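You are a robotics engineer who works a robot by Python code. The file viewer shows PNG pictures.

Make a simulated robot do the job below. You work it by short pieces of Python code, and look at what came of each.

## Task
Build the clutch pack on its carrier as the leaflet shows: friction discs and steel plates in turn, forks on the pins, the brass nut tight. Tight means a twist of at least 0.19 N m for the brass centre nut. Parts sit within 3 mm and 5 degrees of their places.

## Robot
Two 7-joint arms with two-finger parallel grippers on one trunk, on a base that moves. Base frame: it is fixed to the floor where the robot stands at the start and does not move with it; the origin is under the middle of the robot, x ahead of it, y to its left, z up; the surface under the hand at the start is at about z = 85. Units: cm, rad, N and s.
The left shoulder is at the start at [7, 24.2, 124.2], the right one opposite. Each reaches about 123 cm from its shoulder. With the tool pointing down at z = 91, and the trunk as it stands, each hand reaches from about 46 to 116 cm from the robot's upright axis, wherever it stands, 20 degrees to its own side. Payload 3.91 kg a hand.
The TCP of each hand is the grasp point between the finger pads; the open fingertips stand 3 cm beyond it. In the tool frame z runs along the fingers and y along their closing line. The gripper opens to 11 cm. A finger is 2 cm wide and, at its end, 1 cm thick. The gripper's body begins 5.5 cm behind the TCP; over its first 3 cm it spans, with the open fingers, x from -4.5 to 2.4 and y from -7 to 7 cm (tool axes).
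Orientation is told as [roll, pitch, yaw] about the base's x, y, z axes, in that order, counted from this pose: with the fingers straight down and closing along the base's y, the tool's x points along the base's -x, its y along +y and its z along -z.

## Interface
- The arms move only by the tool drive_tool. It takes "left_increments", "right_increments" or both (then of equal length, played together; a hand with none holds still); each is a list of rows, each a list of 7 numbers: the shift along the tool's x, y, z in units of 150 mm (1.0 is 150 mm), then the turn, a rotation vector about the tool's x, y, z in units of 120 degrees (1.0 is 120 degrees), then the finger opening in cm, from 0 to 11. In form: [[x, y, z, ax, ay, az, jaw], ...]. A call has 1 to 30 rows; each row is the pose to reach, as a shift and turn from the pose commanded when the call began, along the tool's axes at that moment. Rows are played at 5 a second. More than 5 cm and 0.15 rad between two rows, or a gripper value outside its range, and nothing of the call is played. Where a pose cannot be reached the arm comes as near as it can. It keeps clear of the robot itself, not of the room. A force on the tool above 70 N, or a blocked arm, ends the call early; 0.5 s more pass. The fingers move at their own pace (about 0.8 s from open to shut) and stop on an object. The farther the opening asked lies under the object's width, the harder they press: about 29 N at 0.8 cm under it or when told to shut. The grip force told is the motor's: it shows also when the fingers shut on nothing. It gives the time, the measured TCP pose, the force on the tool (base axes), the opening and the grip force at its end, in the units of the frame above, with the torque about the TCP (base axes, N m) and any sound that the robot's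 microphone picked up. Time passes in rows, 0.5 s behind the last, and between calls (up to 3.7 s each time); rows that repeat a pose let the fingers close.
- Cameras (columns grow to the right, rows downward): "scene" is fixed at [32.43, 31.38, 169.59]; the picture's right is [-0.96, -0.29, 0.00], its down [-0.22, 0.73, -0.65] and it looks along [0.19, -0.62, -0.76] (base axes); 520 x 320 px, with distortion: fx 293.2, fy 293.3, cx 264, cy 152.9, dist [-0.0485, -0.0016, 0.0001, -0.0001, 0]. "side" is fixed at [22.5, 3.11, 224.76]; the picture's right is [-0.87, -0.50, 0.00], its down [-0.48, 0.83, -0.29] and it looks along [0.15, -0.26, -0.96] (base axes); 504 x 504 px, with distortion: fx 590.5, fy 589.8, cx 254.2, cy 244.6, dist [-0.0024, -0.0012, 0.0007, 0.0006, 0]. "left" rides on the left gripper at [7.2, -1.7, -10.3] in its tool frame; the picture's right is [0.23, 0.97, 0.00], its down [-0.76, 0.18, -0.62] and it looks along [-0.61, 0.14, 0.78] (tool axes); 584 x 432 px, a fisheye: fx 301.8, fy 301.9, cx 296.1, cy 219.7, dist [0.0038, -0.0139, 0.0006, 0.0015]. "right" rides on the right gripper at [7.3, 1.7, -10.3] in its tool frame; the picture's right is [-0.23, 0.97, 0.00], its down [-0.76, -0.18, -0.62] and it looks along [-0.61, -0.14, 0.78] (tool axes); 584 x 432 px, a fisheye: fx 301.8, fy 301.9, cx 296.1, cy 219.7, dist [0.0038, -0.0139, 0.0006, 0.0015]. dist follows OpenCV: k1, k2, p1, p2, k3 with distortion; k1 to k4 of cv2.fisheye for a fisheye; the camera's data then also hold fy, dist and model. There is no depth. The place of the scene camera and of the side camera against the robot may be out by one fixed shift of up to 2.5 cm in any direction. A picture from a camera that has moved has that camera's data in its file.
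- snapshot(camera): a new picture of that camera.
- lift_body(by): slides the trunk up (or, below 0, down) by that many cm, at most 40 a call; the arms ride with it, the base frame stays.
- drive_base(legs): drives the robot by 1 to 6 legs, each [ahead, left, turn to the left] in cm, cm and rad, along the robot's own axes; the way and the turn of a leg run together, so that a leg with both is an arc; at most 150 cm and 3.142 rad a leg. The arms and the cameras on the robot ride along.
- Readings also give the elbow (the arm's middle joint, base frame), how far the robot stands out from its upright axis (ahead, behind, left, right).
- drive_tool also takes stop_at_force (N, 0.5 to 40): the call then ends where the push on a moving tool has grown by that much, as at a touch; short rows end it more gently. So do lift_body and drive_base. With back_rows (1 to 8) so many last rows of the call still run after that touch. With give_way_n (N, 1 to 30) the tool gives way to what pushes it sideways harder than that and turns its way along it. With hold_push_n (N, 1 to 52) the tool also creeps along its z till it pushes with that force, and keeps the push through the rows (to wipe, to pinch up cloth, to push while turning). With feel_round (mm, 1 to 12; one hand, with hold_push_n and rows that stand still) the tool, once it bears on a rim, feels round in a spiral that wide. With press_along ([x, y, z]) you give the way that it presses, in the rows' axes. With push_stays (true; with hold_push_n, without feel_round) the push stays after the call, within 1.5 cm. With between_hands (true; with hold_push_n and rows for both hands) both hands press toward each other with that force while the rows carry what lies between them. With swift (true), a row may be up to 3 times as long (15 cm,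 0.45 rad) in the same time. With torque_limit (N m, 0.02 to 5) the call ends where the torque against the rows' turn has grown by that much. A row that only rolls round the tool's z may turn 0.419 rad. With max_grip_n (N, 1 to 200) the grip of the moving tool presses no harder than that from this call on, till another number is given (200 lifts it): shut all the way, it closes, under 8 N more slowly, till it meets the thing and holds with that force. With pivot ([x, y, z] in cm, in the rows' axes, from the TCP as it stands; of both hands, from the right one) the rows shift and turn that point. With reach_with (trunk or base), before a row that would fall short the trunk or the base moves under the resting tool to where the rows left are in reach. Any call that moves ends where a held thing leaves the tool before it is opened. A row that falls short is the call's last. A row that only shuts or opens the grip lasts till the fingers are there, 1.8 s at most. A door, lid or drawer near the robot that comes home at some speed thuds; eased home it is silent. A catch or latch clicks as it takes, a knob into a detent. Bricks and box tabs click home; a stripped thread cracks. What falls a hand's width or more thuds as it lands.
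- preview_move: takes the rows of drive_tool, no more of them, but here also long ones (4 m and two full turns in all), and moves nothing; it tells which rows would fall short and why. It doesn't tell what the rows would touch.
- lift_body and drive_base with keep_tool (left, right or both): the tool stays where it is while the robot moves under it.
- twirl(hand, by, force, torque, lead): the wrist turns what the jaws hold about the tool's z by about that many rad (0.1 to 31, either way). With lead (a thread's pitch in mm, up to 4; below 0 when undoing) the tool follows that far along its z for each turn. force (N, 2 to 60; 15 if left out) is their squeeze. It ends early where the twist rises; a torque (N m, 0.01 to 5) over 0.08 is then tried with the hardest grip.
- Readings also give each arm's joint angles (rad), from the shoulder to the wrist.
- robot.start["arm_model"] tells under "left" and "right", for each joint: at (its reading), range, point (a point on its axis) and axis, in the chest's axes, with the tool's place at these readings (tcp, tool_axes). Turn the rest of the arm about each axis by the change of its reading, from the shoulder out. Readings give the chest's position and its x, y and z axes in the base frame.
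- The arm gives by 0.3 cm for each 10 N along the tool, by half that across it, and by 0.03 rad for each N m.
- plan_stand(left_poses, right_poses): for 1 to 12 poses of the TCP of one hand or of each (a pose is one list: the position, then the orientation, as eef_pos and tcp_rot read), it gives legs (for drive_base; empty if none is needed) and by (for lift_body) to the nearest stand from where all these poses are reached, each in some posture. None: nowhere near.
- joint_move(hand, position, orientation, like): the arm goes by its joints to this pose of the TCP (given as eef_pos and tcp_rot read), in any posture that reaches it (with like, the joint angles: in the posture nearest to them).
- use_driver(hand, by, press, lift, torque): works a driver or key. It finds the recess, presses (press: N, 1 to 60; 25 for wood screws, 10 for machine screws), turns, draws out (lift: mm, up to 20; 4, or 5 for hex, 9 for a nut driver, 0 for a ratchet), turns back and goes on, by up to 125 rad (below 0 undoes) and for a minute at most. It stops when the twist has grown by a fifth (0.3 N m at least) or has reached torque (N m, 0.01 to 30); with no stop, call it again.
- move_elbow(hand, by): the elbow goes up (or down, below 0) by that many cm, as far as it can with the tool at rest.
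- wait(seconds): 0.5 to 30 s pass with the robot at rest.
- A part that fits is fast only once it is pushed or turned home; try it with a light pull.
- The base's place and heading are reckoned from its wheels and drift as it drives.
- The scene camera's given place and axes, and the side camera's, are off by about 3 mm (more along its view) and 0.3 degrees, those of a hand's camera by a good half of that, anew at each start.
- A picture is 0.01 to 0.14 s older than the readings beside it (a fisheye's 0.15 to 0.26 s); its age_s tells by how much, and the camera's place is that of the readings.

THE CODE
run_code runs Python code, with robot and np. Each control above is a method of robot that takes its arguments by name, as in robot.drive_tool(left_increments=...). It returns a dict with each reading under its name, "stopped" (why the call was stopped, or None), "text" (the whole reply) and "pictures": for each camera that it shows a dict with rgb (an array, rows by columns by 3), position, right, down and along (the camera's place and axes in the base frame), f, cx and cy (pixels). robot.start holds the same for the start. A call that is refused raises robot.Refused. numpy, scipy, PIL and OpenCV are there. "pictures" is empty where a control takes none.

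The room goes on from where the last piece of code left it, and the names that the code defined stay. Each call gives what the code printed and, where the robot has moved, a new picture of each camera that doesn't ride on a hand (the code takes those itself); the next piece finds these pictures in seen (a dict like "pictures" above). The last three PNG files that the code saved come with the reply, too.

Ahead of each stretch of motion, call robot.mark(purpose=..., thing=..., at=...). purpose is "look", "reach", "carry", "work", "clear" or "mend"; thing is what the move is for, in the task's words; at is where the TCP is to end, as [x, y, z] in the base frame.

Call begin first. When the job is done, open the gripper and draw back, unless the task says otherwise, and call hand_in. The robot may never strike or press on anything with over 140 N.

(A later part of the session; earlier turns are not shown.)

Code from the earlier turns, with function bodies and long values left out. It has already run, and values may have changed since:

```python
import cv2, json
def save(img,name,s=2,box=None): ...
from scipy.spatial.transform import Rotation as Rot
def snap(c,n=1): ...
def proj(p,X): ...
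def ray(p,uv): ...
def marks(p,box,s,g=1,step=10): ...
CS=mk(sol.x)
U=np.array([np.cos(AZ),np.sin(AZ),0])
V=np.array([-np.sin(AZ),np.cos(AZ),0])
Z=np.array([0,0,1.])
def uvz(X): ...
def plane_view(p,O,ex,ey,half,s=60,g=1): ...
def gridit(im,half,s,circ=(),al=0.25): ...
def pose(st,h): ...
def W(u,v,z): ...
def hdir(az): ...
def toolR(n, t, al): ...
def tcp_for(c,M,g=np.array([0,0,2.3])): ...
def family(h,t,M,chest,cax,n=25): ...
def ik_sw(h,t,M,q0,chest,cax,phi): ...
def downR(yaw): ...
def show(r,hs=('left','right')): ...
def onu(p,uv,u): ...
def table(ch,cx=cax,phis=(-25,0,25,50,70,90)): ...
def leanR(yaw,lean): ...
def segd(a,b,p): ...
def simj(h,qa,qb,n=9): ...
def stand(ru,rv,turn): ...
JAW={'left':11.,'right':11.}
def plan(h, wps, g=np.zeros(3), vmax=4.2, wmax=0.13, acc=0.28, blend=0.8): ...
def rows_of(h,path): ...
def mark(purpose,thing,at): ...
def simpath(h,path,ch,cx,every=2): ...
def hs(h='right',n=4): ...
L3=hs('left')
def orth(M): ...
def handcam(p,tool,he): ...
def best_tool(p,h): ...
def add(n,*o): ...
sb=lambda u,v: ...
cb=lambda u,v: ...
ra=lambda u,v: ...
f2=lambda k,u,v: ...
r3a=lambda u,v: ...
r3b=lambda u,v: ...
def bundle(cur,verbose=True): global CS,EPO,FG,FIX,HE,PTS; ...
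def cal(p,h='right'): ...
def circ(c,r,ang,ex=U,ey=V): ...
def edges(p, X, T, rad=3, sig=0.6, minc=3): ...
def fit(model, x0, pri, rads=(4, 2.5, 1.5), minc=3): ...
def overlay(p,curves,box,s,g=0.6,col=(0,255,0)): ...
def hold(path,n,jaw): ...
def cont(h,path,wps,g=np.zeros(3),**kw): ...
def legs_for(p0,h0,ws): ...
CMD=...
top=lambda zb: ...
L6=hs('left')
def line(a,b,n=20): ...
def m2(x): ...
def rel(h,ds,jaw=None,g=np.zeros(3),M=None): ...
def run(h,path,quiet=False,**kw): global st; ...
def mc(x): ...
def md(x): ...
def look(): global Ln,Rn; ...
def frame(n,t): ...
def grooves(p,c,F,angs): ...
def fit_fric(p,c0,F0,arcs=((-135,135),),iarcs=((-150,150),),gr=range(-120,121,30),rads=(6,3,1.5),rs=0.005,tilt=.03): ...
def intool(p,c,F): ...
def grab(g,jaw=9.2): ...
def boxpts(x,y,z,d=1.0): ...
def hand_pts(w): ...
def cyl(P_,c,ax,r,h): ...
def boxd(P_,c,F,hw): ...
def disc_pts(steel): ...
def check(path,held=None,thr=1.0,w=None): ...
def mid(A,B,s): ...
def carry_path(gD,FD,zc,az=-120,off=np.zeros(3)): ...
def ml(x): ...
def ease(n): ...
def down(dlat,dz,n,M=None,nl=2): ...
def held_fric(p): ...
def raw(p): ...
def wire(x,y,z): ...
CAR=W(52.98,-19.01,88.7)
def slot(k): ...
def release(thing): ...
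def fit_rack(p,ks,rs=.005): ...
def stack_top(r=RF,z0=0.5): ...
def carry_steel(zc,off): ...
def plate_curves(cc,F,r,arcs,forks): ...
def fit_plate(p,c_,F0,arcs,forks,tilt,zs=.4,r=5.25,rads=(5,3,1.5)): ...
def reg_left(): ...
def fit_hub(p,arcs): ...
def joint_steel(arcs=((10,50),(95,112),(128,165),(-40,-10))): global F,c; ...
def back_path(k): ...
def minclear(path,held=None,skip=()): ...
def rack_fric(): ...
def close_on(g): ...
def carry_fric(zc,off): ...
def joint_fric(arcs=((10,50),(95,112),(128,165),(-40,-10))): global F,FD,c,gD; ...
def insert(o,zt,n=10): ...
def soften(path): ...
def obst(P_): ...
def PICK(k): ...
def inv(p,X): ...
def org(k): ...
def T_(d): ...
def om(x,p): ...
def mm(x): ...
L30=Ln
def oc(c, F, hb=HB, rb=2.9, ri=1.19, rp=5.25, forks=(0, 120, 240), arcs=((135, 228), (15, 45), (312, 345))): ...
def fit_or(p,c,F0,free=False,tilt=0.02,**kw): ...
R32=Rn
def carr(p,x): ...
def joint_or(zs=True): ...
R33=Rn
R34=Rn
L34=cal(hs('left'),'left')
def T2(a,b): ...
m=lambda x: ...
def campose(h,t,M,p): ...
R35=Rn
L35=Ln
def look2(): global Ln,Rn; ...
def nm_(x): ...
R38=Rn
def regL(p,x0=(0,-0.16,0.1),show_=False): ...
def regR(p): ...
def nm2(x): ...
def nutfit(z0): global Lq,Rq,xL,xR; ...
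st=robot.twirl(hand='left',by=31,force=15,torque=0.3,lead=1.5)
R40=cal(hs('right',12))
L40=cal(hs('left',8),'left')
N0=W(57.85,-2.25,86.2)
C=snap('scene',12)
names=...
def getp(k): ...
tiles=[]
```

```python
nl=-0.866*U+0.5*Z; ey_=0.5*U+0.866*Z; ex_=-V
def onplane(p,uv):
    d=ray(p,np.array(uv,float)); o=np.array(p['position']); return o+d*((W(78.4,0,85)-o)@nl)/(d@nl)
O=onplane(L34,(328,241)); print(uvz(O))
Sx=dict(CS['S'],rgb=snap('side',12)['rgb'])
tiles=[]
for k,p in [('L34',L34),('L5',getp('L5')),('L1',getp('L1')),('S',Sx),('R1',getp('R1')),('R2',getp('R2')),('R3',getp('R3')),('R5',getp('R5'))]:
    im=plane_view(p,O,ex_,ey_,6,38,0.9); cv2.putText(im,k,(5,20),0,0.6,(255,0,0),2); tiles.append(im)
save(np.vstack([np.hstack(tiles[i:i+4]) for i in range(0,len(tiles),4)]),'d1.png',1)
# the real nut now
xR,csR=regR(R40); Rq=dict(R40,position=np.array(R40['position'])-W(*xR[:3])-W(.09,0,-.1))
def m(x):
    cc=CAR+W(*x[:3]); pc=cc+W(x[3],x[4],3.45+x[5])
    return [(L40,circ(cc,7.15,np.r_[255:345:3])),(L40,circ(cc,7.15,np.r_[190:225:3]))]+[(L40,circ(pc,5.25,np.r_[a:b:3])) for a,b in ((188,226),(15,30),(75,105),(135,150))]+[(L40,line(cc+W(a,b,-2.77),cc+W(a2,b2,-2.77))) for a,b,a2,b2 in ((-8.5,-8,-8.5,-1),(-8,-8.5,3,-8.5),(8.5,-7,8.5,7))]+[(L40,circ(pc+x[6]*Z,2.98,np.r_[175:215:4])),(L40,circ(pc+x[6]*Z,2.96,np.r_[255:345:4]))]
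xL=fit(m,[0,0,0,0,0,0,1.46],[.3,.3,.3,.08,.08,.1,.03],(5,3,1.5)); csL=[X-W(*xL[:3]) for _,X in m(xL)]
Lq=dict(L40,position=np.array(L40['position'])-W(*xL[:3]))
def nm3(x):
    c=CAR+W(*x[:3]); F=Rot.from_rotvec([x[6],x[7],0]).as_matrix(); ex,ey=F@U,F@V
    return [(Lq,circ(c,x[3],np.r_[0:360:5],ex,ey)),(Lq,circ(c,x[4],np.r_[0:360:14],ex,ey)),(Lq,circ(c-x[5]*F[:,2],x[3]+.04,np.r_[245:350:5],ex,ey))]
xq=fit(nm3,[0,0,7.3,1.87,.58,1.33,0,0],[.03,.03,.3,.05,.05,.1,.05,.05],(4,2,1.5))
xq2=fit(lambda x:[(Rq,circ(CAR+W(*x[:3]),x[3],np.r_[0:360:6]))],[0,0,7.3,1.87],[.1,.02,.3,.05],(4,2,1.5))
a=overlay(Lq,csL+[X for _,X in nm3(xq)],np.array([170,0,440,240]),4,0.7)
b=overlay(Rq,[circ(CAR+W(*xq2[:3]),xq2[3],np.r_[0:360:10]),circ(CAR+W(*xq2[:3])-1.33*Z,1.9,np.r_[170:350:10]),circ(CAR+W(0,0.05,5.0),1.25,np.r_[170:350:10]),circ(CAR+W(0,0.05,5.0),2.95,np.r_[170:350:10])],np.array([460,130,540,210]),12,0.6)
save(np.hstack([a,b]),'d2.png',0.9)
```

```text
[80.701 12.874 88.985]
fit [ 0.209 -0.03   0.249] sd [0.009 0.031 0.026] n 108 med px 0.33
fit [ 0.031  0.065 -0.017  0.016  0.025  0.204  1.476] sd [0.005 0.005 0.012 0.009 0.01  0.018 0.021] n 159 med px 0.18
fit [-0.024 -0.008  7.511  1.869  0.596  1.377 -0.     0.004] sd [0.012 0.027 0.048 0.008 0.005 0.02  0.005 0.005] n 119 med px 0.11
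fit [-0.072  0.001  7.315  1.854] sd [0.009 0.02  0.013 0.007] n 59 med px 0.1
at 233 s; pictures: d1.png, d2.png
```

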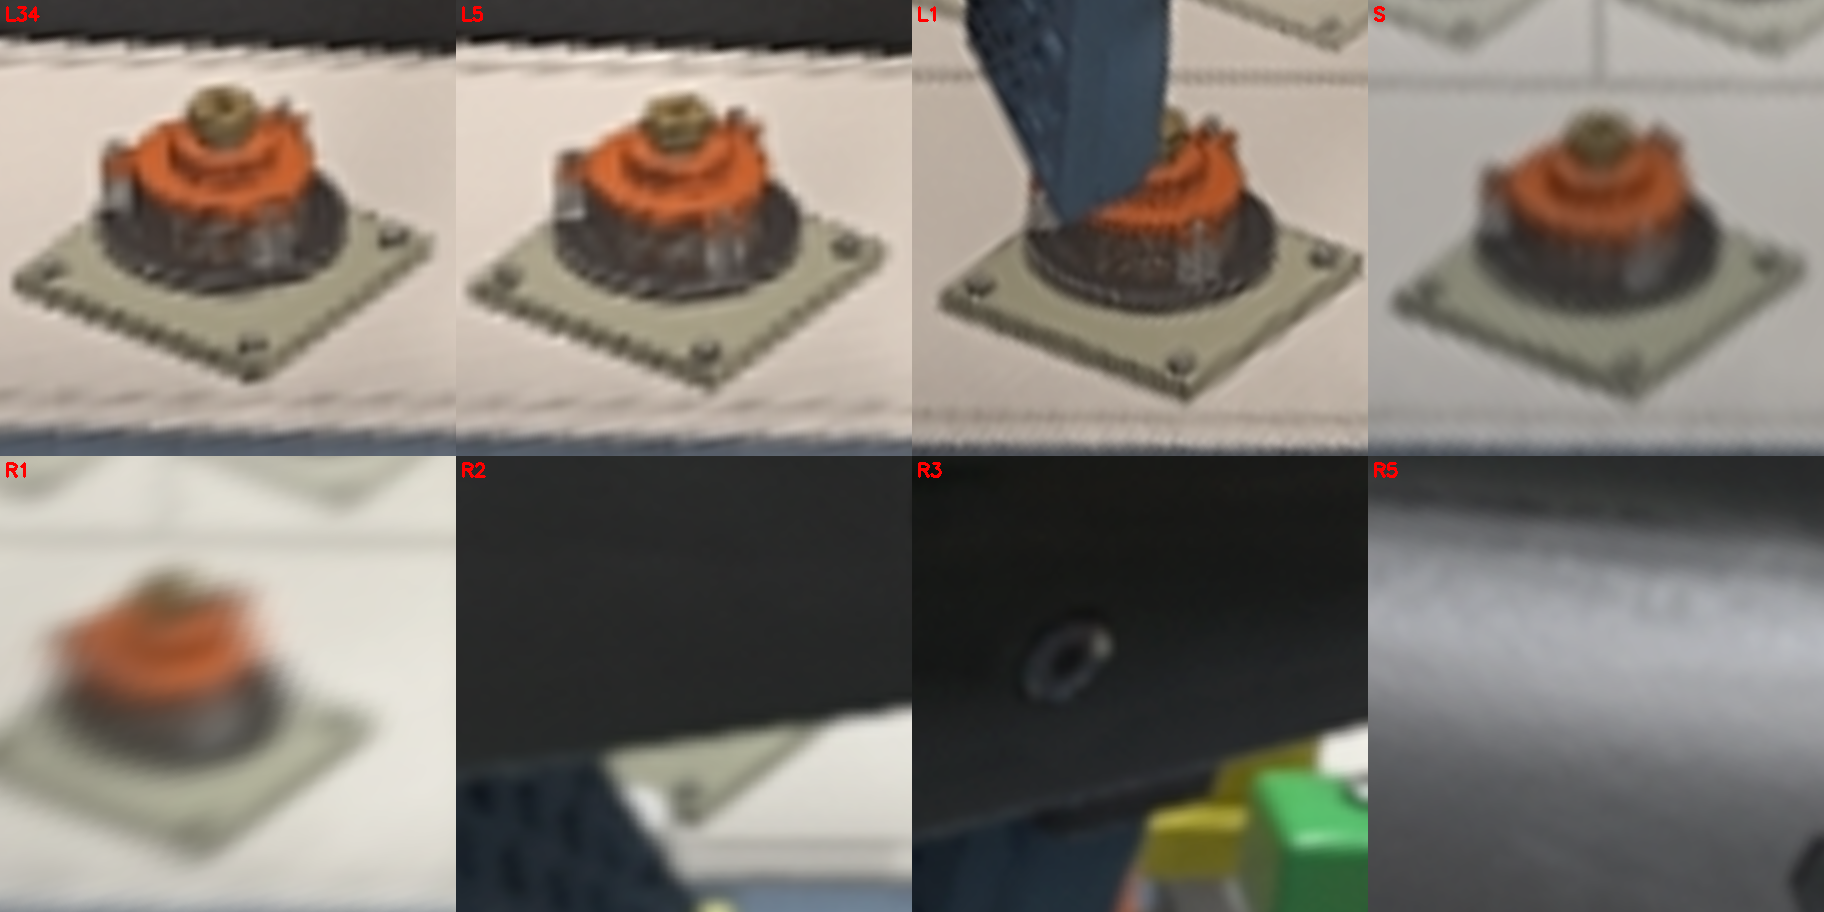

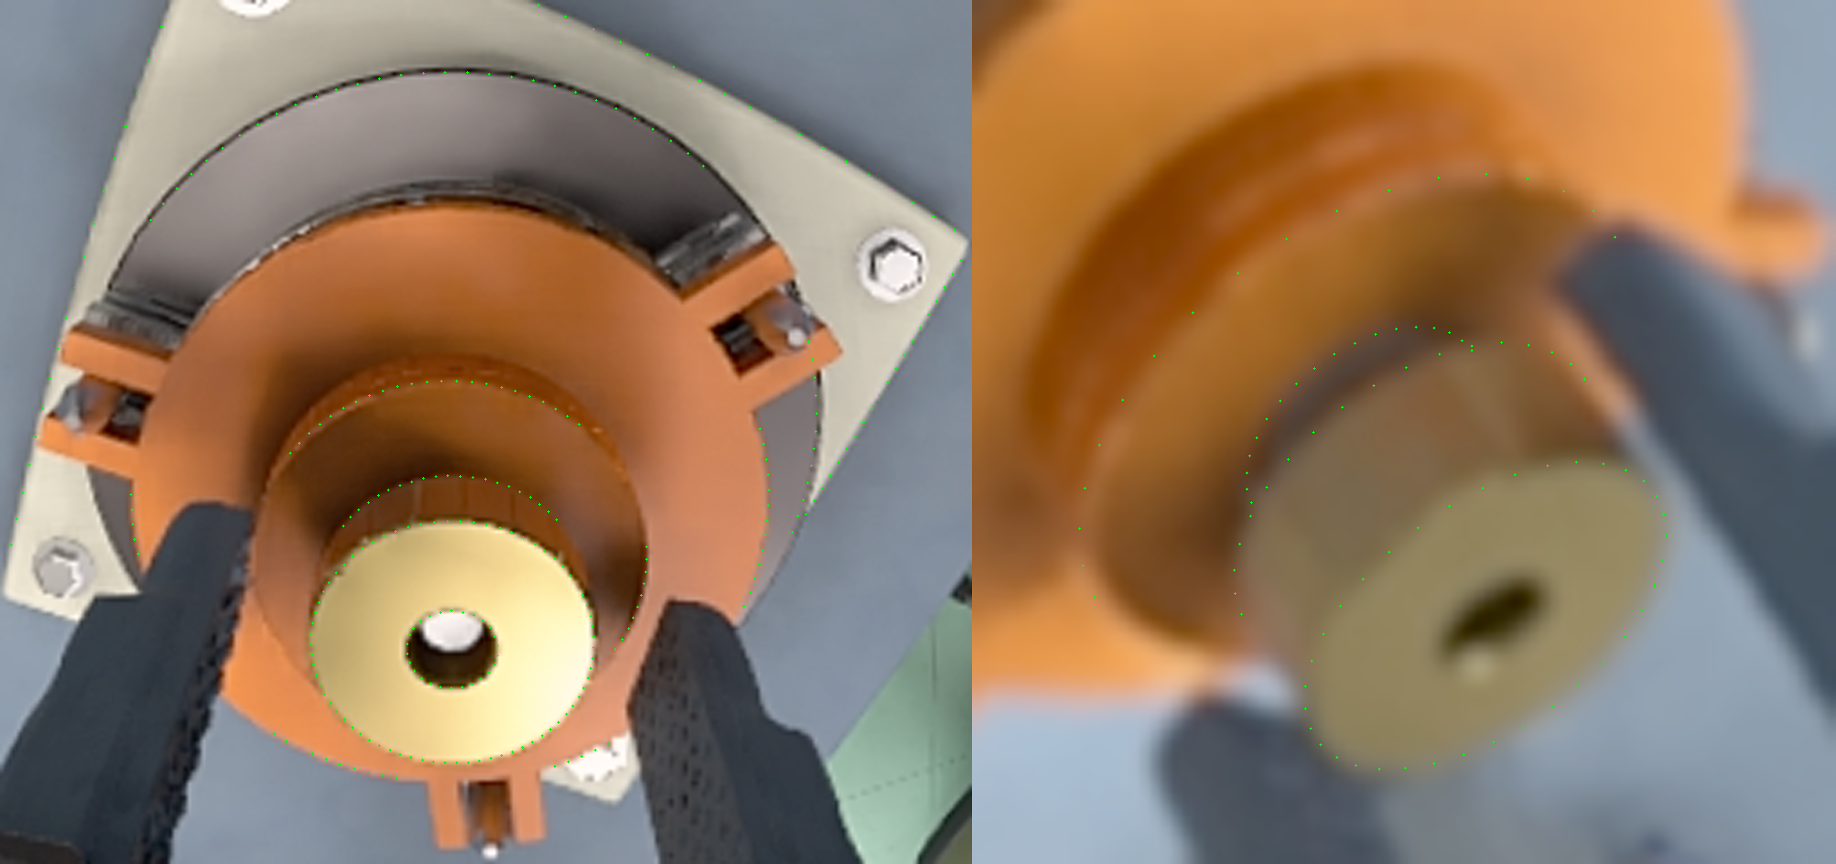

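```python
def model_polys(h,az):
    A=np.radians(np.r_[0:360:6]); C_=lambda r,z,c=(0,0): np.column_stack([c[0]+r*np.cos(A),c[1]+r*np.sin(A),np.full_like(A,z)])
    P=[]
    sq=np.array([[-8.5,-8.5],[8.5,-8.5],[8.5,8.5],[-8.5,8.5]])
    for i in (2,3,0,1):
        a,b=sq[i],sq[(i+1)%4]; P.append((1+(i%2),np.array([[*a,-3.7],[*b,-3.7],[*b,-2.77],[*a,-2.77]])))
    P.append((3,np.column_stack([sq,[-2.77]*4])))
    for s in sq: P.append((4,np.vstack([C_(.6,-2.77,s*7/8.5),C_(.55,-2.3,s*7/8.5)])))
    def cy(r,z0,z1,l,c=(0,0)): P.append((l,np.vstack([C_(r,z0,c),C_(r,z1,c)]))); P.append((l+1,C_(r,z1,c)))
    cy(7.15,-0.8,0,5)
    def fork(a):
        e=np.array([np.cos(a),np.sin(a)]); f=np.array([-e[1],e[0]])
        for z0,z1,l in ((.45,2.5,16),(2.94,3.5,17)):
            P.append((l,np.array([[*(r*e+y*f),z] for r in (5.1,6.85) for y in (-1.05,1.05) for z in (z0,z1)])))
        P.append((18,np.vstack([C_(.33,3.5,6.15*e),C_(.25,4.6,6.15*e)])))
    fa=[np.radians(x) for x in (90,210,330)]
    for a in fa:
        if np.cos(a-az)<0: fork(a)
    cy(5.2,0,2.94,7); cy(5.25,2.94,3.5,9)
    for a in fa:
        if np.cos(a-az)>=0: fork(a)
    cy(3,3.5,4.97,11); P.append((19,C_(1.25,4.97)))
    cy(1.9,h-1.35,h,13); P.append((15,C_(.57,h)))
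    return P
def render(p,x,box,ss=8,sig=0.55):
    az,el,iD,sx,sy,sh,ro,ox,oy,h=x
    w=np.array([np.cos(el)*np.cos(az),np.cos(el)*np.sin(az),np.sin(el)]); r=np.array([-np.sin(az),np.cos(az),0]); u=np.cross(w,r)
    Wd,Hd=box[2]-box[0],box[3]-box[1]; lab=np.zeros((Hd*ss,Wd*ss),np.uint8)
    for l,X in model_polys(h,az):
        X=X-[0,0,1.8]; k=1/(1-iD*(X@w)); a,b=(X@r)*k,(X@u)*k
        a,b=sx*a+sh*b+ox,sy*b+ro*a+oy
        q=(proj(p,O+a[:,None]*ex_+b[:,None]*ey_)-box[:2]+.5)*ss-.5
        cv2.fillConvexPoly(lab,cv2.convexHull(np.round(q*16).astype(np.int32)),int(l),8,4)
    return np.stack([cv2.resize(cv2.GaussianBlur(cv2.resize((lab==l).astype(np.float32),(Wd*2,Hd*2),interpolation=cv2.INTER_AREA),(0,0),sig*2),(Wd,Hd),interpolation=cv2.INTER_AREA) for l in range(20)],-1)
def fit_leaf(p,off,sig,h0):
    cs=proj(p,np.array([O+(a+off[0])*ex_+(b+off[1])*ey_ for a in (-6,6) for b in (-4.3,4.2)]))
    box=np.r_[np.floor(cs.min(0)),np.ceil(cs.max(0))].astype(int)
    I=p['rgb'][box[1]:box[3],box[0]:box[2]].astype(float)
    mk=np.zeros(I.shape[:2],np.uint8); cv2.fillConvexPoly(mk,cv2.convexHull(np.round(cs-box[:2]).astype(np.int32)),1); mk=mk>0
    def res(x,ret=False):
        A=render(p,x,box,sig=sig); c=np.linalg.solve(A[mk].T@A[mk]+1e-2*np.eye(20),A[mk].T@(I[mk]-110))+110
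        return (A@c,c) if ret else (A[mk]@c-I[mk]).ravel()
    x=np.array([np.radians(-54),np.radians(30),0.01,.465,.465,0,0,off[0]-.1,off[1]+1.0,h0])
    stp=np.array([.01,.01,.001,.003,.004,.004,.003,.03,.03,.08])
    for it in range(14):
        r=res(x); J=np.column_stack([(res(x+stp*e)-res(x-stp*e))/2 for e in np.eye(10)])
        if it<6: J[:,9]=0
        x=x+stp*np.clip(np.linalg.solve(J.T@J+1e-3*np.eye(10)*np.trace(J.T@J)/100,-J.T@r),-5,5)
    im,c=res(x,True); print(x,'rms',res(x).std().round(2),'nut top over boss',round(x[9]-4.97,2))
    return np.hstack([cv2.resize(np.clip(j,0,255).astype(np.uint8),(600,480),interpolation=cv2.INTER_CUBIC) for j in (I,im)])
import time; T0=time.time()
ims=[fit_leaf(L34,(0,0),0.35,7.1)]; print(time.time()-T0)
ims+=[fit_leaf(getp('L5'),(0,-.2),0.35,7.1),fit_leaf(Sx,(0.25,-.6),0.7,7.1)]
save(np.vstack(ims),'d1.png',1)
```

```text
[-0.948  0.534  0.002  0.464  0.475 -0.003  0.002 -0.14   1.081  7.026] rms 12.6 nut top over boss 2.06
1.1777279376983643
[-0.963  0.54   0.002  0.463  0.476  0.002 -0.002 -0.167  0.896  6.974] rms 12.72 nut top over boss 2.0
[-0.969  0.565 -0.     0.454  0.455  0.006 -0.007  0.067  0.463  7.241] rms 5.65 nut top over boss 2.27
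at 233 s; pictures: d1.png
```

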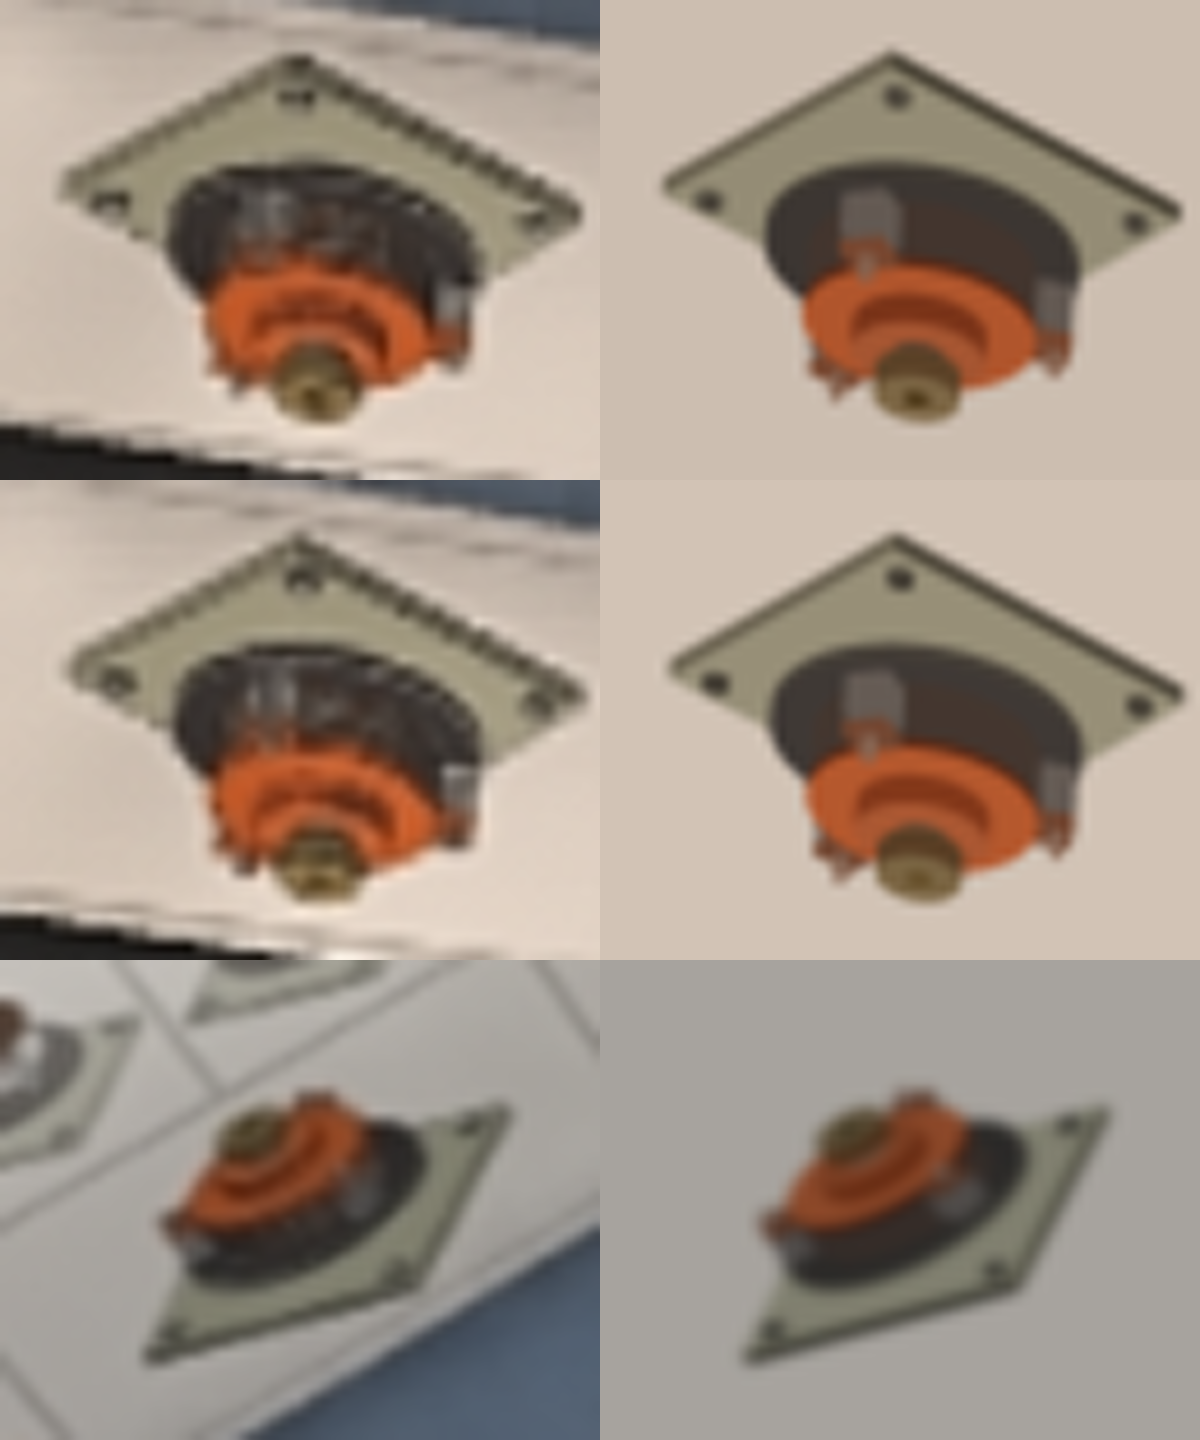

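```python
def fit_leaf2(p,sig,off=None,h0=7.15,amax=4.0):
    if off is None:
        im=plane_view(p,O,ex_,ey_,6,20).astype(float); m=(im[...,0]>1.6*im[...,1])&(im[...,0]>90); m[:,:40]=0; m[:,-40:]=0
        yy,xx=np.nonzero(m); off=(xx.mean()/20-6+.2,6-yy.mean()/20-1.65)
    cs=proj(p,np.array([O+(a+off[0])*ex_+(b+off[1])*ey_ for a in (-amax,amax) for b in (-4.3,4.2)]))
    box=np.r_[np.floor(cs.min(0)),np.ceil(cs.max(0))].astype(int); box[2]=min(box[2],p['rgb'].shape[1]); box[0]=max(box[0],0)
    I=p['rgb'][box[1]:box[3],box[0]:box[2]].astype(float)
    mk=np.zeros(I.shape[:2],np.uint8); cv2.fillConvexPoly(mk,cv2.convexHull(np.round(cs-box[:2]).astype(np.int32)),1); mk=mk>0
    def res(x,ret=False):
        A=render(p,x,box,sig=sig); c=np.linalg.solve(A[mk].T@A[mk]+1e-2*np.eye(20),A[mk].T@(I[mk]-110))+110
        return (A@c,c) if ret else (A[mk]@c-I[mk]).ravel()
    x=np.array([np.radians(-55),np.radians(31),0.0,.46,.46,0,0,off[0]-.1,off[1]+1.05,h0])
    stp=np.array([.01,.01,.001,.003,.004,.004,.003,.03,.03,.08])
    for it in range(22):
        r=res(x); J=np.column_stack([(res(x+stp*e)-res(x-stp*e))/2 for e in np.eye(10)]); J[:,2]=0; J[:,0]=0
        if it<6: J[:,9]=0
        x=x+stp*np.clip(np.linalg.solve(J.T@J+1e-3*np.eye(10)*np.trace(J.T@J)/100,-J.T@r),-5,5)
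    im,c=res(x,True); print(x,'rms',res(x).std().round(2),'nut top over boss',round(x[9]-4.97,2),'sliver colour',c[19].round())
    return np.vstack([cv2.resize(np.clip(j,0,255).astype(np.uint8),(360,480),interpolation=cv2.INTER_CUBIC) for j in (I,im)])
ims=[fit_leaf2(p,s) for p,s in ((R32,.7),(R33,.7),(R34,.7),(L40,.35),(Sx,.7))]
for p in (L30,L35,L6): fit_leaf2(dict(L34,rgb=p['rgb']),.35)
save(np.hstack(ims),'d1.png',1)
save(np.hstack([marks(getp('R3'),tuple(np.r_[np.ravel(proj(getp('R3'),W(64.2,3.4,94)))-30,np.ravel(proj(getp('R3'),W(64.2,3.4,94)))+30].astype(int)),14,1),marks(getp('R4'),tuple(np.r_[np.ravel(proj(getp('R4'),N0))-30,np.ravel(proj(getp('R4'),N0))+30].astype(int)),14,0.5)]),'d2.png',1)
print((np.ravel(proj(getp('R3'),W(64.2,3.4,94)))-30).astype(int))
```

```text
[-0.96   0.513  0.     0.438  0.472  0.004 -0.001 -0.514  1.441  6.787] rms 34.07 nut top over boss 1.82 sliver colour [217. 175. 176.]
[-0.96   0.545  0.     0.44   0.467 -0.003  0.006 -0.785  1.363  6.939] rms 32.08 nut top over boss 1.97 sliver colour [245. 161. 131.]
[-0.96   0.546  0.     0.438  0.463 -0.002  0.005 -0.59   1.219  6.969] rms 30.92 nut top over boss 2.0 sliver colour [233. 148. 113.]
[-0.96   0.553  0.     0.465  0.482 -0.001 -0.003 -1.645  1.363  7.148] rms 9.56 nut top over boss 2.18 sliver colour [74. 42. 24.]
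[-0.96   0.557  0.     0.451  0.458  0.002 -0.005  0.064  0.47   7.153] rms 6.38 nut top over boss 2.18 sliver colour [122.  97.  84.]
[-0.96   0.541  0.     0.46   0.477  0.001 -0.002 -0.098  1.044  7.065] rms 13.18 nut top over boss 2.1 sliver colour [97. 66. 49.]
[-0.96   0.54   0.     0.461  0.477  0.002 -0.002 -0.096  1.046  7.067] rms 13.26 nut top over boss 2.1 sliver colour [98. 67. 49.]
[-0.96   0.534  0.     0.461  0.479  0.002 -0.002 -0.097  1.046  7.028] rms 13.18 nut top over boss 2.06 sliver colour [91. 64. 48.]
[  7 233]
at 233 s; pictures: d1.png, d2.png
```

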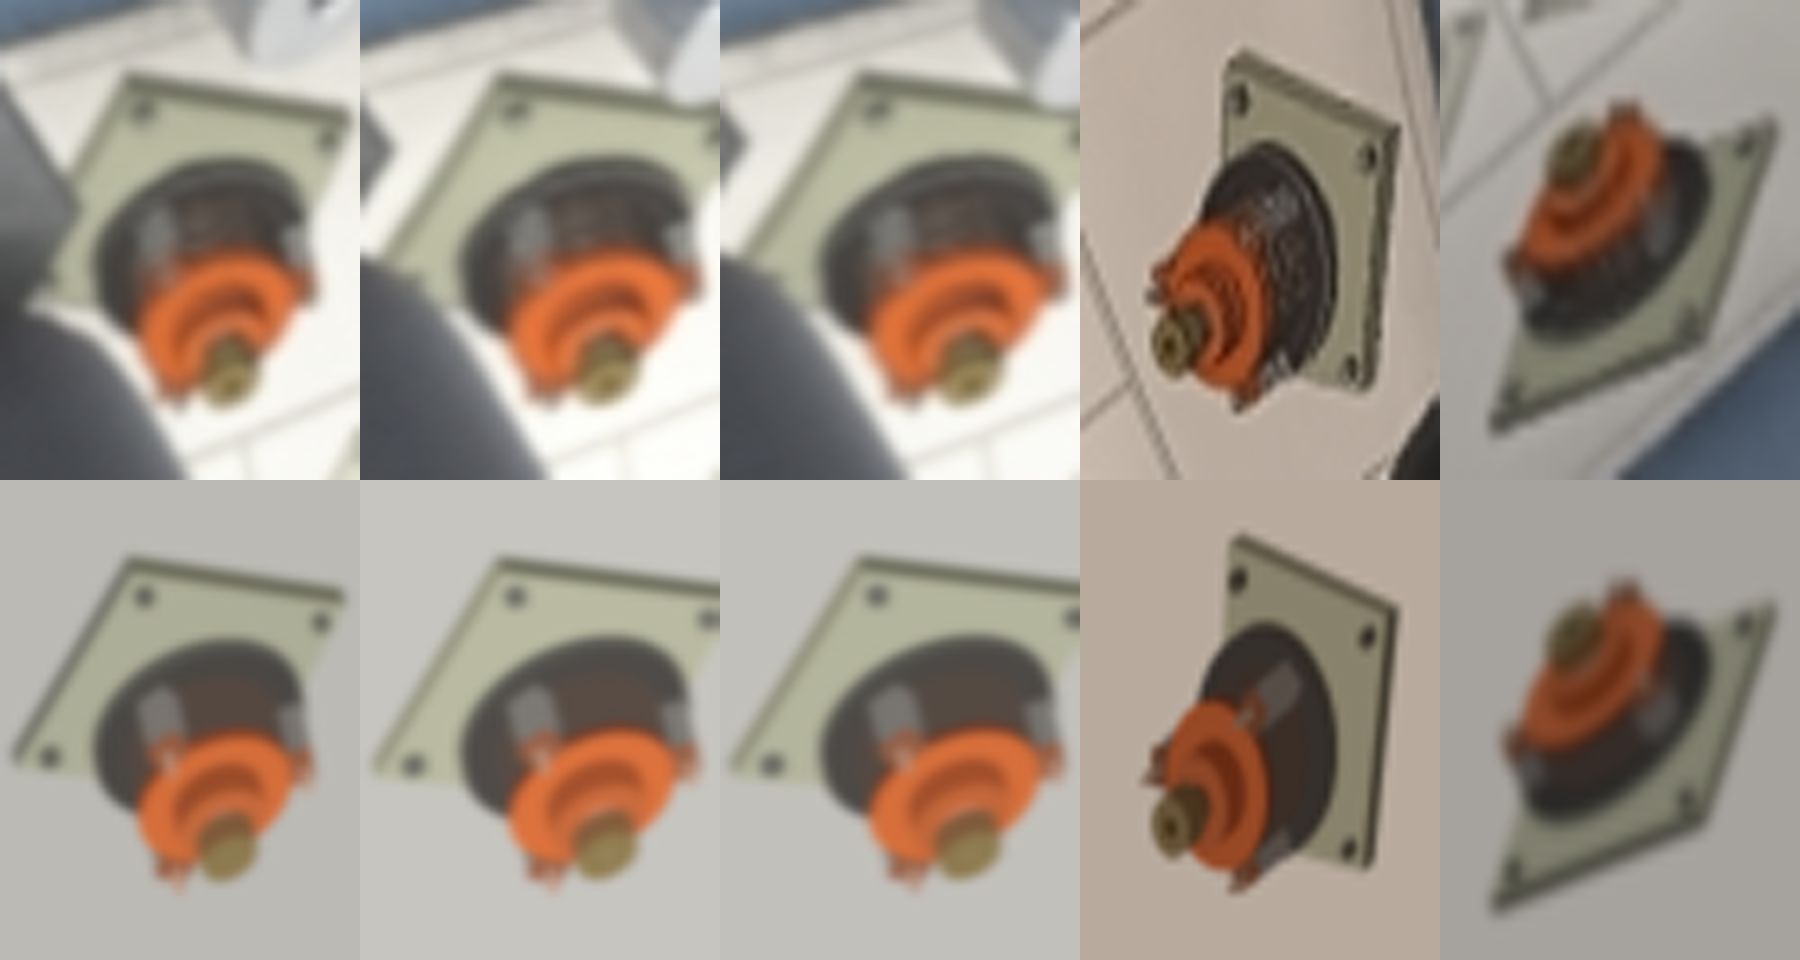

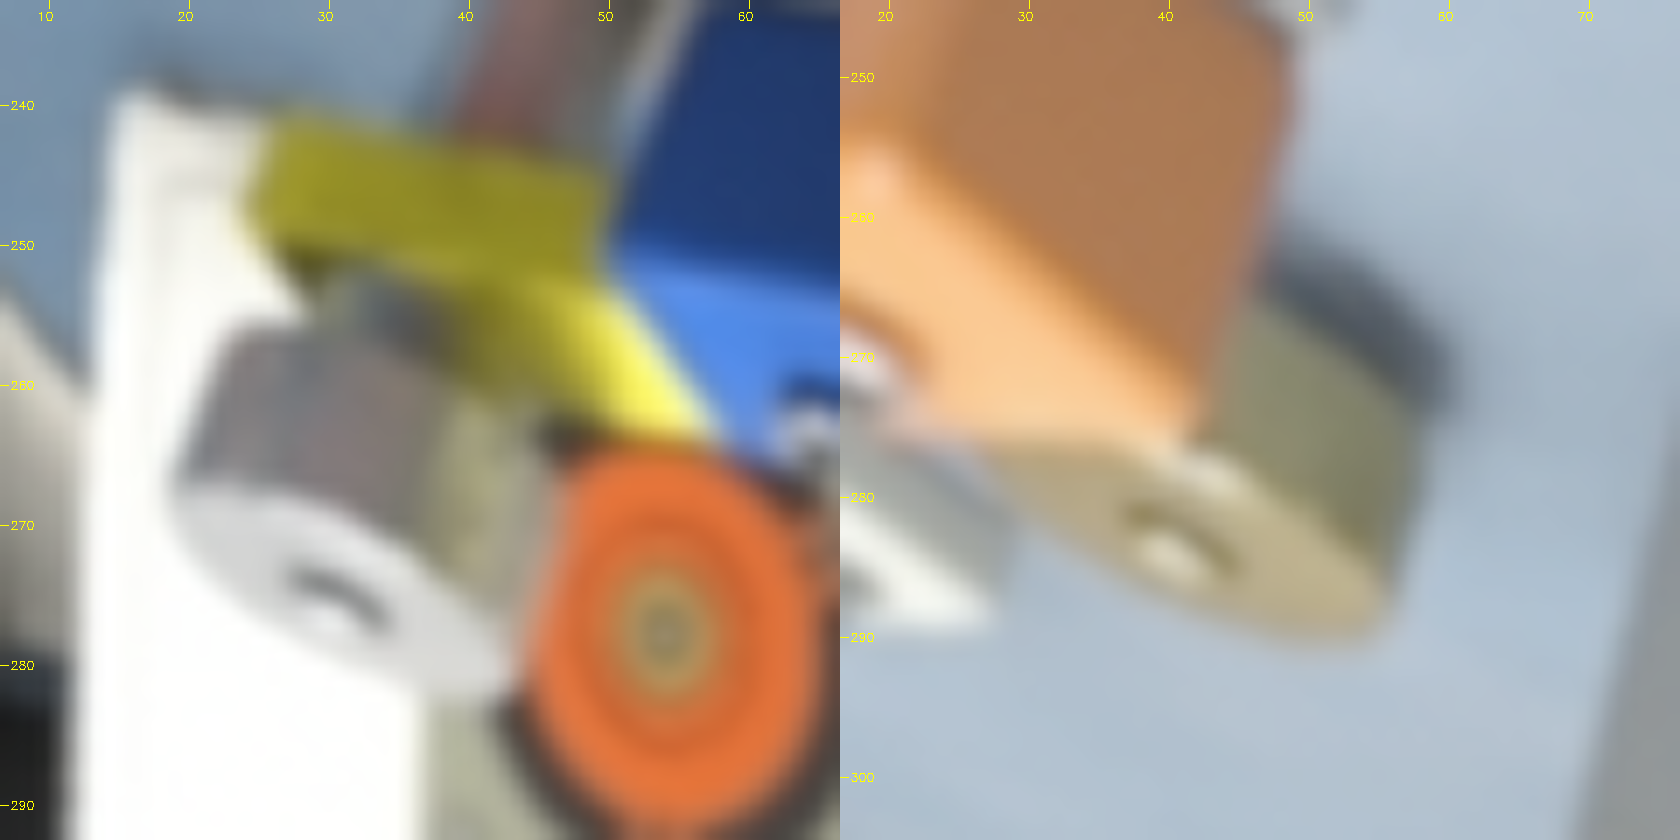

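```python
Cn=W(59.7,1.75,85); tiles=[]; ORG={}
for k in ['R6','R7','R11','R13','R15','R32','R34','L36']:
    p=getp(k); uv=(np.ravel(proj(p,Cn))+np.ravel(proj(p,N0+0.5*Z)))/2
    o=np.clip((uv-38).astype(int),0,[508,356]); ORG[k]=o
    im=overlay(p,[Cn,W(57.83,-2.25,87.1)],np.array([*o,*(o+76)]),6,0.8,(255,0,0)); cv2.putText(im,k,(5,20),0,0.6,(255,0,0),2); tiles.append(im)
save(np.vstack([np.hstack(tiles[i:i+4]) for i in range(0,len(tiles),4)]),'d1.png',1)
def mt(x):
    out=[]
    for i,k in enumerate(KS):
        p=getp(k); o=W(*x[7+3*i:10+3*i]); c=W(*x[:3])+o
        ca=np.degrees(np.arctan2(*uvz(np.array(p['position'])-c)[1::-1]))
        out.append((p,circ(c,x[3],np.r_[0:360:8])))
        q=W(*x[4:7])+o
        out.append((p,line(q+0.3*V,q+(2.0 if k=='L36' else 3.5)*V,14)))
        if k not in ('L34','R32','R34','R7','R6'): out.append((p,line(q+0.3*U,q+2.3*U,12)))
    return out
KS=['R11','R13','R15','R32','R34','L36','L34']
xt=fit(mt,[57.83,-2.25,87.15,1.87,59.7,1.75,85]+[0]*3*len(KS),[.3,.3,.3,.05,.3,.3,.3]+[.12]*3*len(KS),(4,2.5,1.5))
print('nut height on the bench',xt[2]-xt[6])
tiles=[]
for k in KS:
    p=getp(k); uv=(np.ravel(proj(p,Cn))+np.ravel(proj(p,N0+0.5*Z)))/2; h_=75 if k=='L36' else 45
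    o=np.clip((uv-h_).astype(int),0,[584-2*h_,432-2*h_])
    tiles.append(overlay(p,[X for pp,X in mt(xt) if pp['rgb'] is p['rgb']],np.array([*o,*(o+2*h_)]),450//(2*h_),0.8))
tiles.append(np.zeros_like(tiles[0]))
save(np.vstack([np.hstack(tiles[i:i+4]) for i in range(0,len(tiles),4)]),'d2.png',1)
```

```text
fit [57.784 -2.307 87.096  1.876 59.534  1.384 85.057 -0.11  -0.021 -0.029
 -0.119 -0.079 -0.023 -0.069  0.071  0.022  0.203 -0.006 -0.035 -0.013
 -0.094 -0.136  0.029  0.076  0.191  0.045 -0.013  0.01 ] sd [0.053 0.068 0.079 0.007 0.057 0.081 0.087 0.049 0.078 0.064 0.049 0.081
 0.062 0.049 0.08  0.067 0.054 0.058 0.067 0.054 0.058 0.064 0.047 0.055
 0.055 0.053 0.071 0.102] n 445 med px 0.13
nut height on the bench 2.03915452235546
at 233 s; pictures: d1.png, d2.png
```

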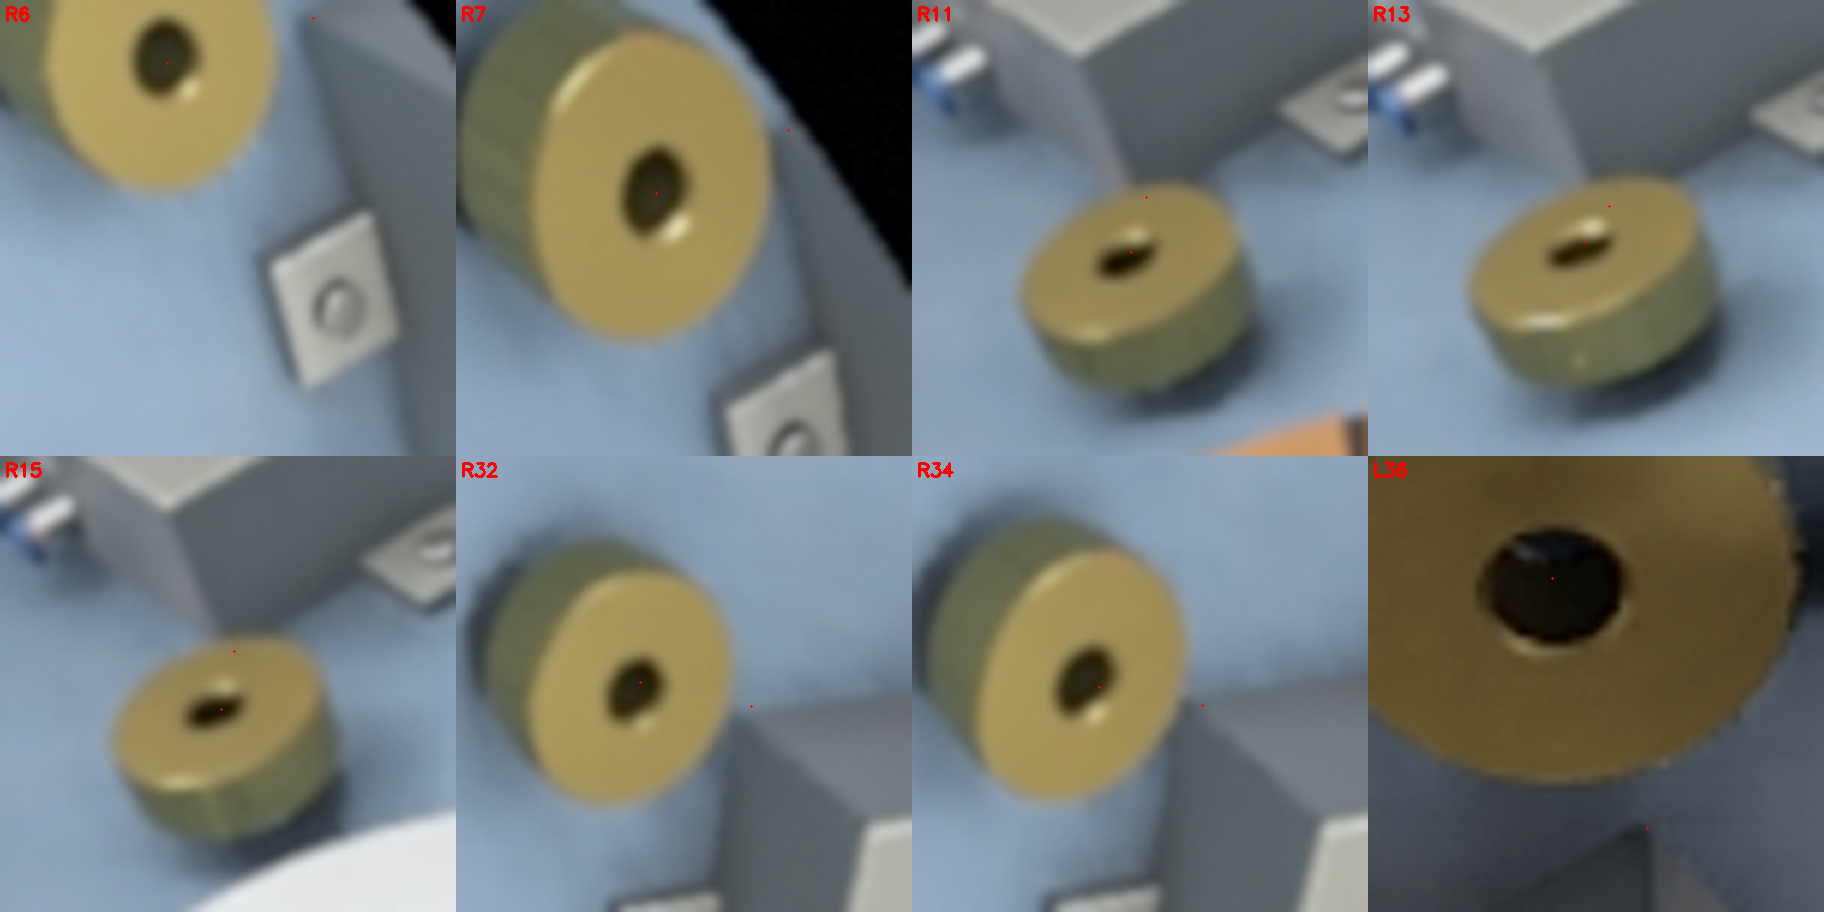

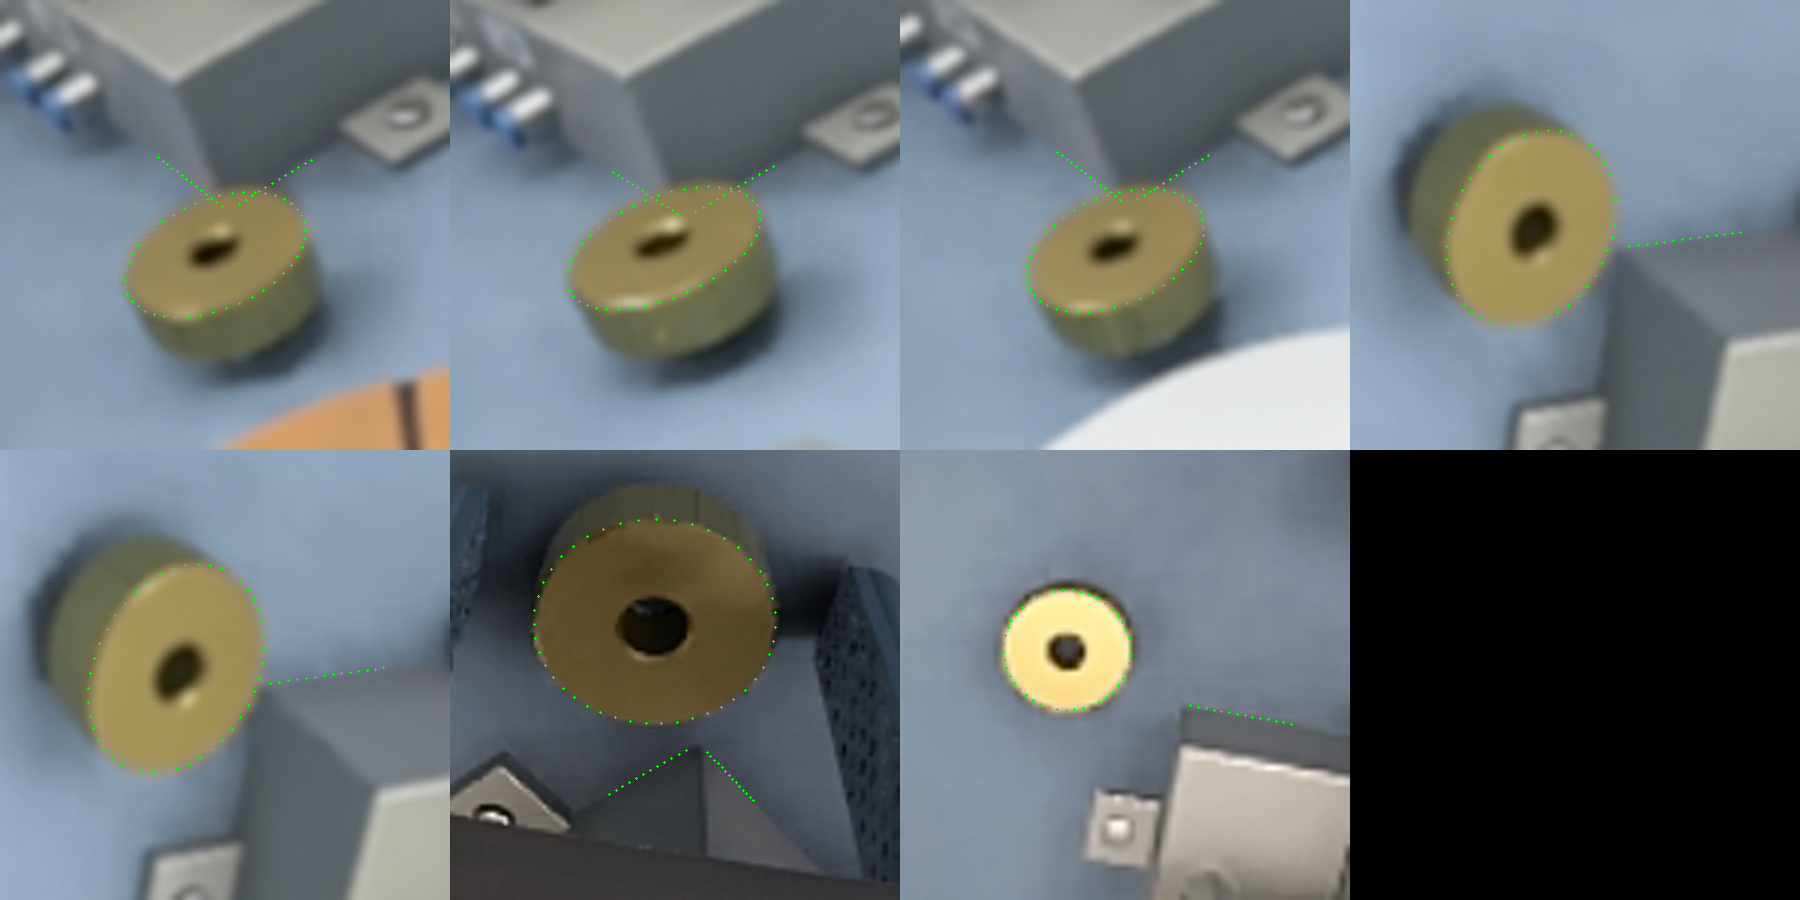

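```python
_mp=model_polys
DIM=dict(hh=1.35,rc=1.05)
def model_polys(h,az):
    P=_mp(h,az); A=np.radians(np.r_[0:360:6]); C_=lambda r,z: np.column_stack([r*np.cos(A),r*np.sin(A),np.full_like(A,z)])
    return P[:-3]+[(13,np.vstack([C_(DIM['rc'],4.97),C_(DIM['rc'],h-1)])),(13,np.vstack([C_(1.9,h-DIM['hh']),C_(1.9,h)]))]+P[-2:]
def fit_leaf3(p,sig,x,bg):
    x=np.array(x,float); off=(x[7]+.1,x[8]-1.05)
    cs=proj(p,np.array([O+(a+off[0])*ex_+(b+off[1])*ey_ for a in (-3.3,3.1) for b in (-3.2,4.1)]))
    box=np.r_[np.floor(cs.min(0)),np.ceil(cs.max(0))].astype(int); box[2]=min(box[2],p['rgb'].shape[1]); box[0]=max(box[0],0)
    I=p['rgb'][box[1]:box[3],box[0]:box[2]].astype(float)
    mk=np.zeros(I.shape[:2],np.uint8); cv2.fillConvexPoly(mk,cv2.convexHull(np.round(cs-box[:2]).astype(np.int32)),1); mk=mk>0
    def res(x,ret=False):
        A=render(p,x,box,sig=sig); c=np.linalg.solve(A[mk].T@A[mk]+1e-2*np.eye(20),A[mk].T@(I[mk]-110))+110
        return (A@c,c) if ret else (A[mk]@c-I[mk]).ravel()
    stp=np.array([.01,.01,.001,.003,.004,.004,.003,.03,.03,.08])
    for it in range(20):
        r=res(x); J=np.column_stack([(res(x+stp*e)-res(x-stp*e))/2 for e in np.eye(10)]); J[:,2]=0; J[:,0]=0
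        w=1/np.sqrt(1+(r/20)**2); J=J*w[:,None]; r=r*w
        x=x+stp*np.clip(np.linalg.solve(J.T@J+1e-3*np.eye(10)*np.trace(J.T@J)/100,-J.T@r),-5,5)
    im,c=res(x,True); print(x,'rms',res(x).std().round(2),'nut top over boss',round(x[9]-4.97,2))
    # rectified, in model cm
    Oc=O+x[7]*ex_+(x[8]+x[4]*3.0)*ey_+x[5]*3*ex_
    return plane_view(p,Oc,x[3]*ex_+x[6]*ey_,x[4]*ey_+x[5]*ex_,4.5,50)
ims=[fit_leaf3(R32,.7,[-.96,.55,0,.44,.467,0,0,-.5,1.38,7.1],0),fit_leaf3(R33,.7,[-.96,.55,0,.44,.467,0,0,-.785,1.36,7.1],0),fit_leaf3(R34,.7,[-.96,.55,0,.44,.467,0,0,-.59,1.22,7.1],0),fit_leaf3(L40,.35,[-.96,.55,0,.465,.48,0,0,-1.645,1.36,7.1],0),fit_leaf3(Sx,.7,[-.96,.557,0,.451,.458,0,0,.064,.47,7.1],0),fit_leaf3(L34,.35,[-.96,.55,0,.46,.477,0,0,-.1,1.04,7.1],0)]
# the real one, seen from the same 31 degrees of elevation, at the same scale
w=np.array(Rq['position'])-(CAR+5.3*Z); w/=np.linalg.norm(w); r_=np.cross(Z,w); r_/=np.linalg.norm(r_); u_=np.cross(w,r_); print('real view elevation',np.degrees(np.arcsin(w[2])))
real=plane_view(Rq,CAR+(1.8+3.0/np.cos(.55)+.08)*Z,r_,u_,4.5,50,0.7)
avg=np.mean([ims[0],ims[1],ims[2]],0).astype(np.uint8)
tl=[gridit(i,4.5,50,al=.3) for i in [avg,real,ims[3],ims[4],ims[5],ims[0],ims[1],ims[2]]]
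save(np.vstack([np.hstack(tl[:4]),np.hstack(tl[4:])]),'d1.png',1)
p=getp('L1'); O11=onplane(p,(245,158)); save(np.hstack([gridit(plane_view(q,O11,ex_,ey_,4,100),4,100) for q in (p,dict(p,rgb=L3['rgb']))]),'d2.png',1)
```

```text
[-0.96   0.519  0.     0.442  0.475 -0.004  0.005 -0.516  1.457  6.895] rms 24.39 nut top over boss 1.93
[-0.96   0.523  0.     0.447  0.478 -0.005  0.007 -0.787  1.383  6.924] rms 20.51 nut top over boss 1.95
[-0.96   0.523  0.     0.446  0.476 -0.003  0.006 -0.591  1.245  6.939] rms 18.82 nut top over boss 1.97
[-0.96   0.534  0.     0.466  0.486  0.    -0.004 -1.644  1.362  7.075] rms 9.44 nut top over boss 2.11
[-0.96   0.539  0.     0.453  0.465  0.002 -0.004  0.072  0.486  7.054] rms 4.52 nut top over boss 2.08
[-0.96   0.52   0.     0.461  0.482 -0.005  0.003 -0.123  1.068  7.016] rms 10.75 nut top over boss 2.05
real view elevation 33.51466006822184
at 233 s; pictures: d1.png, d2.png
```

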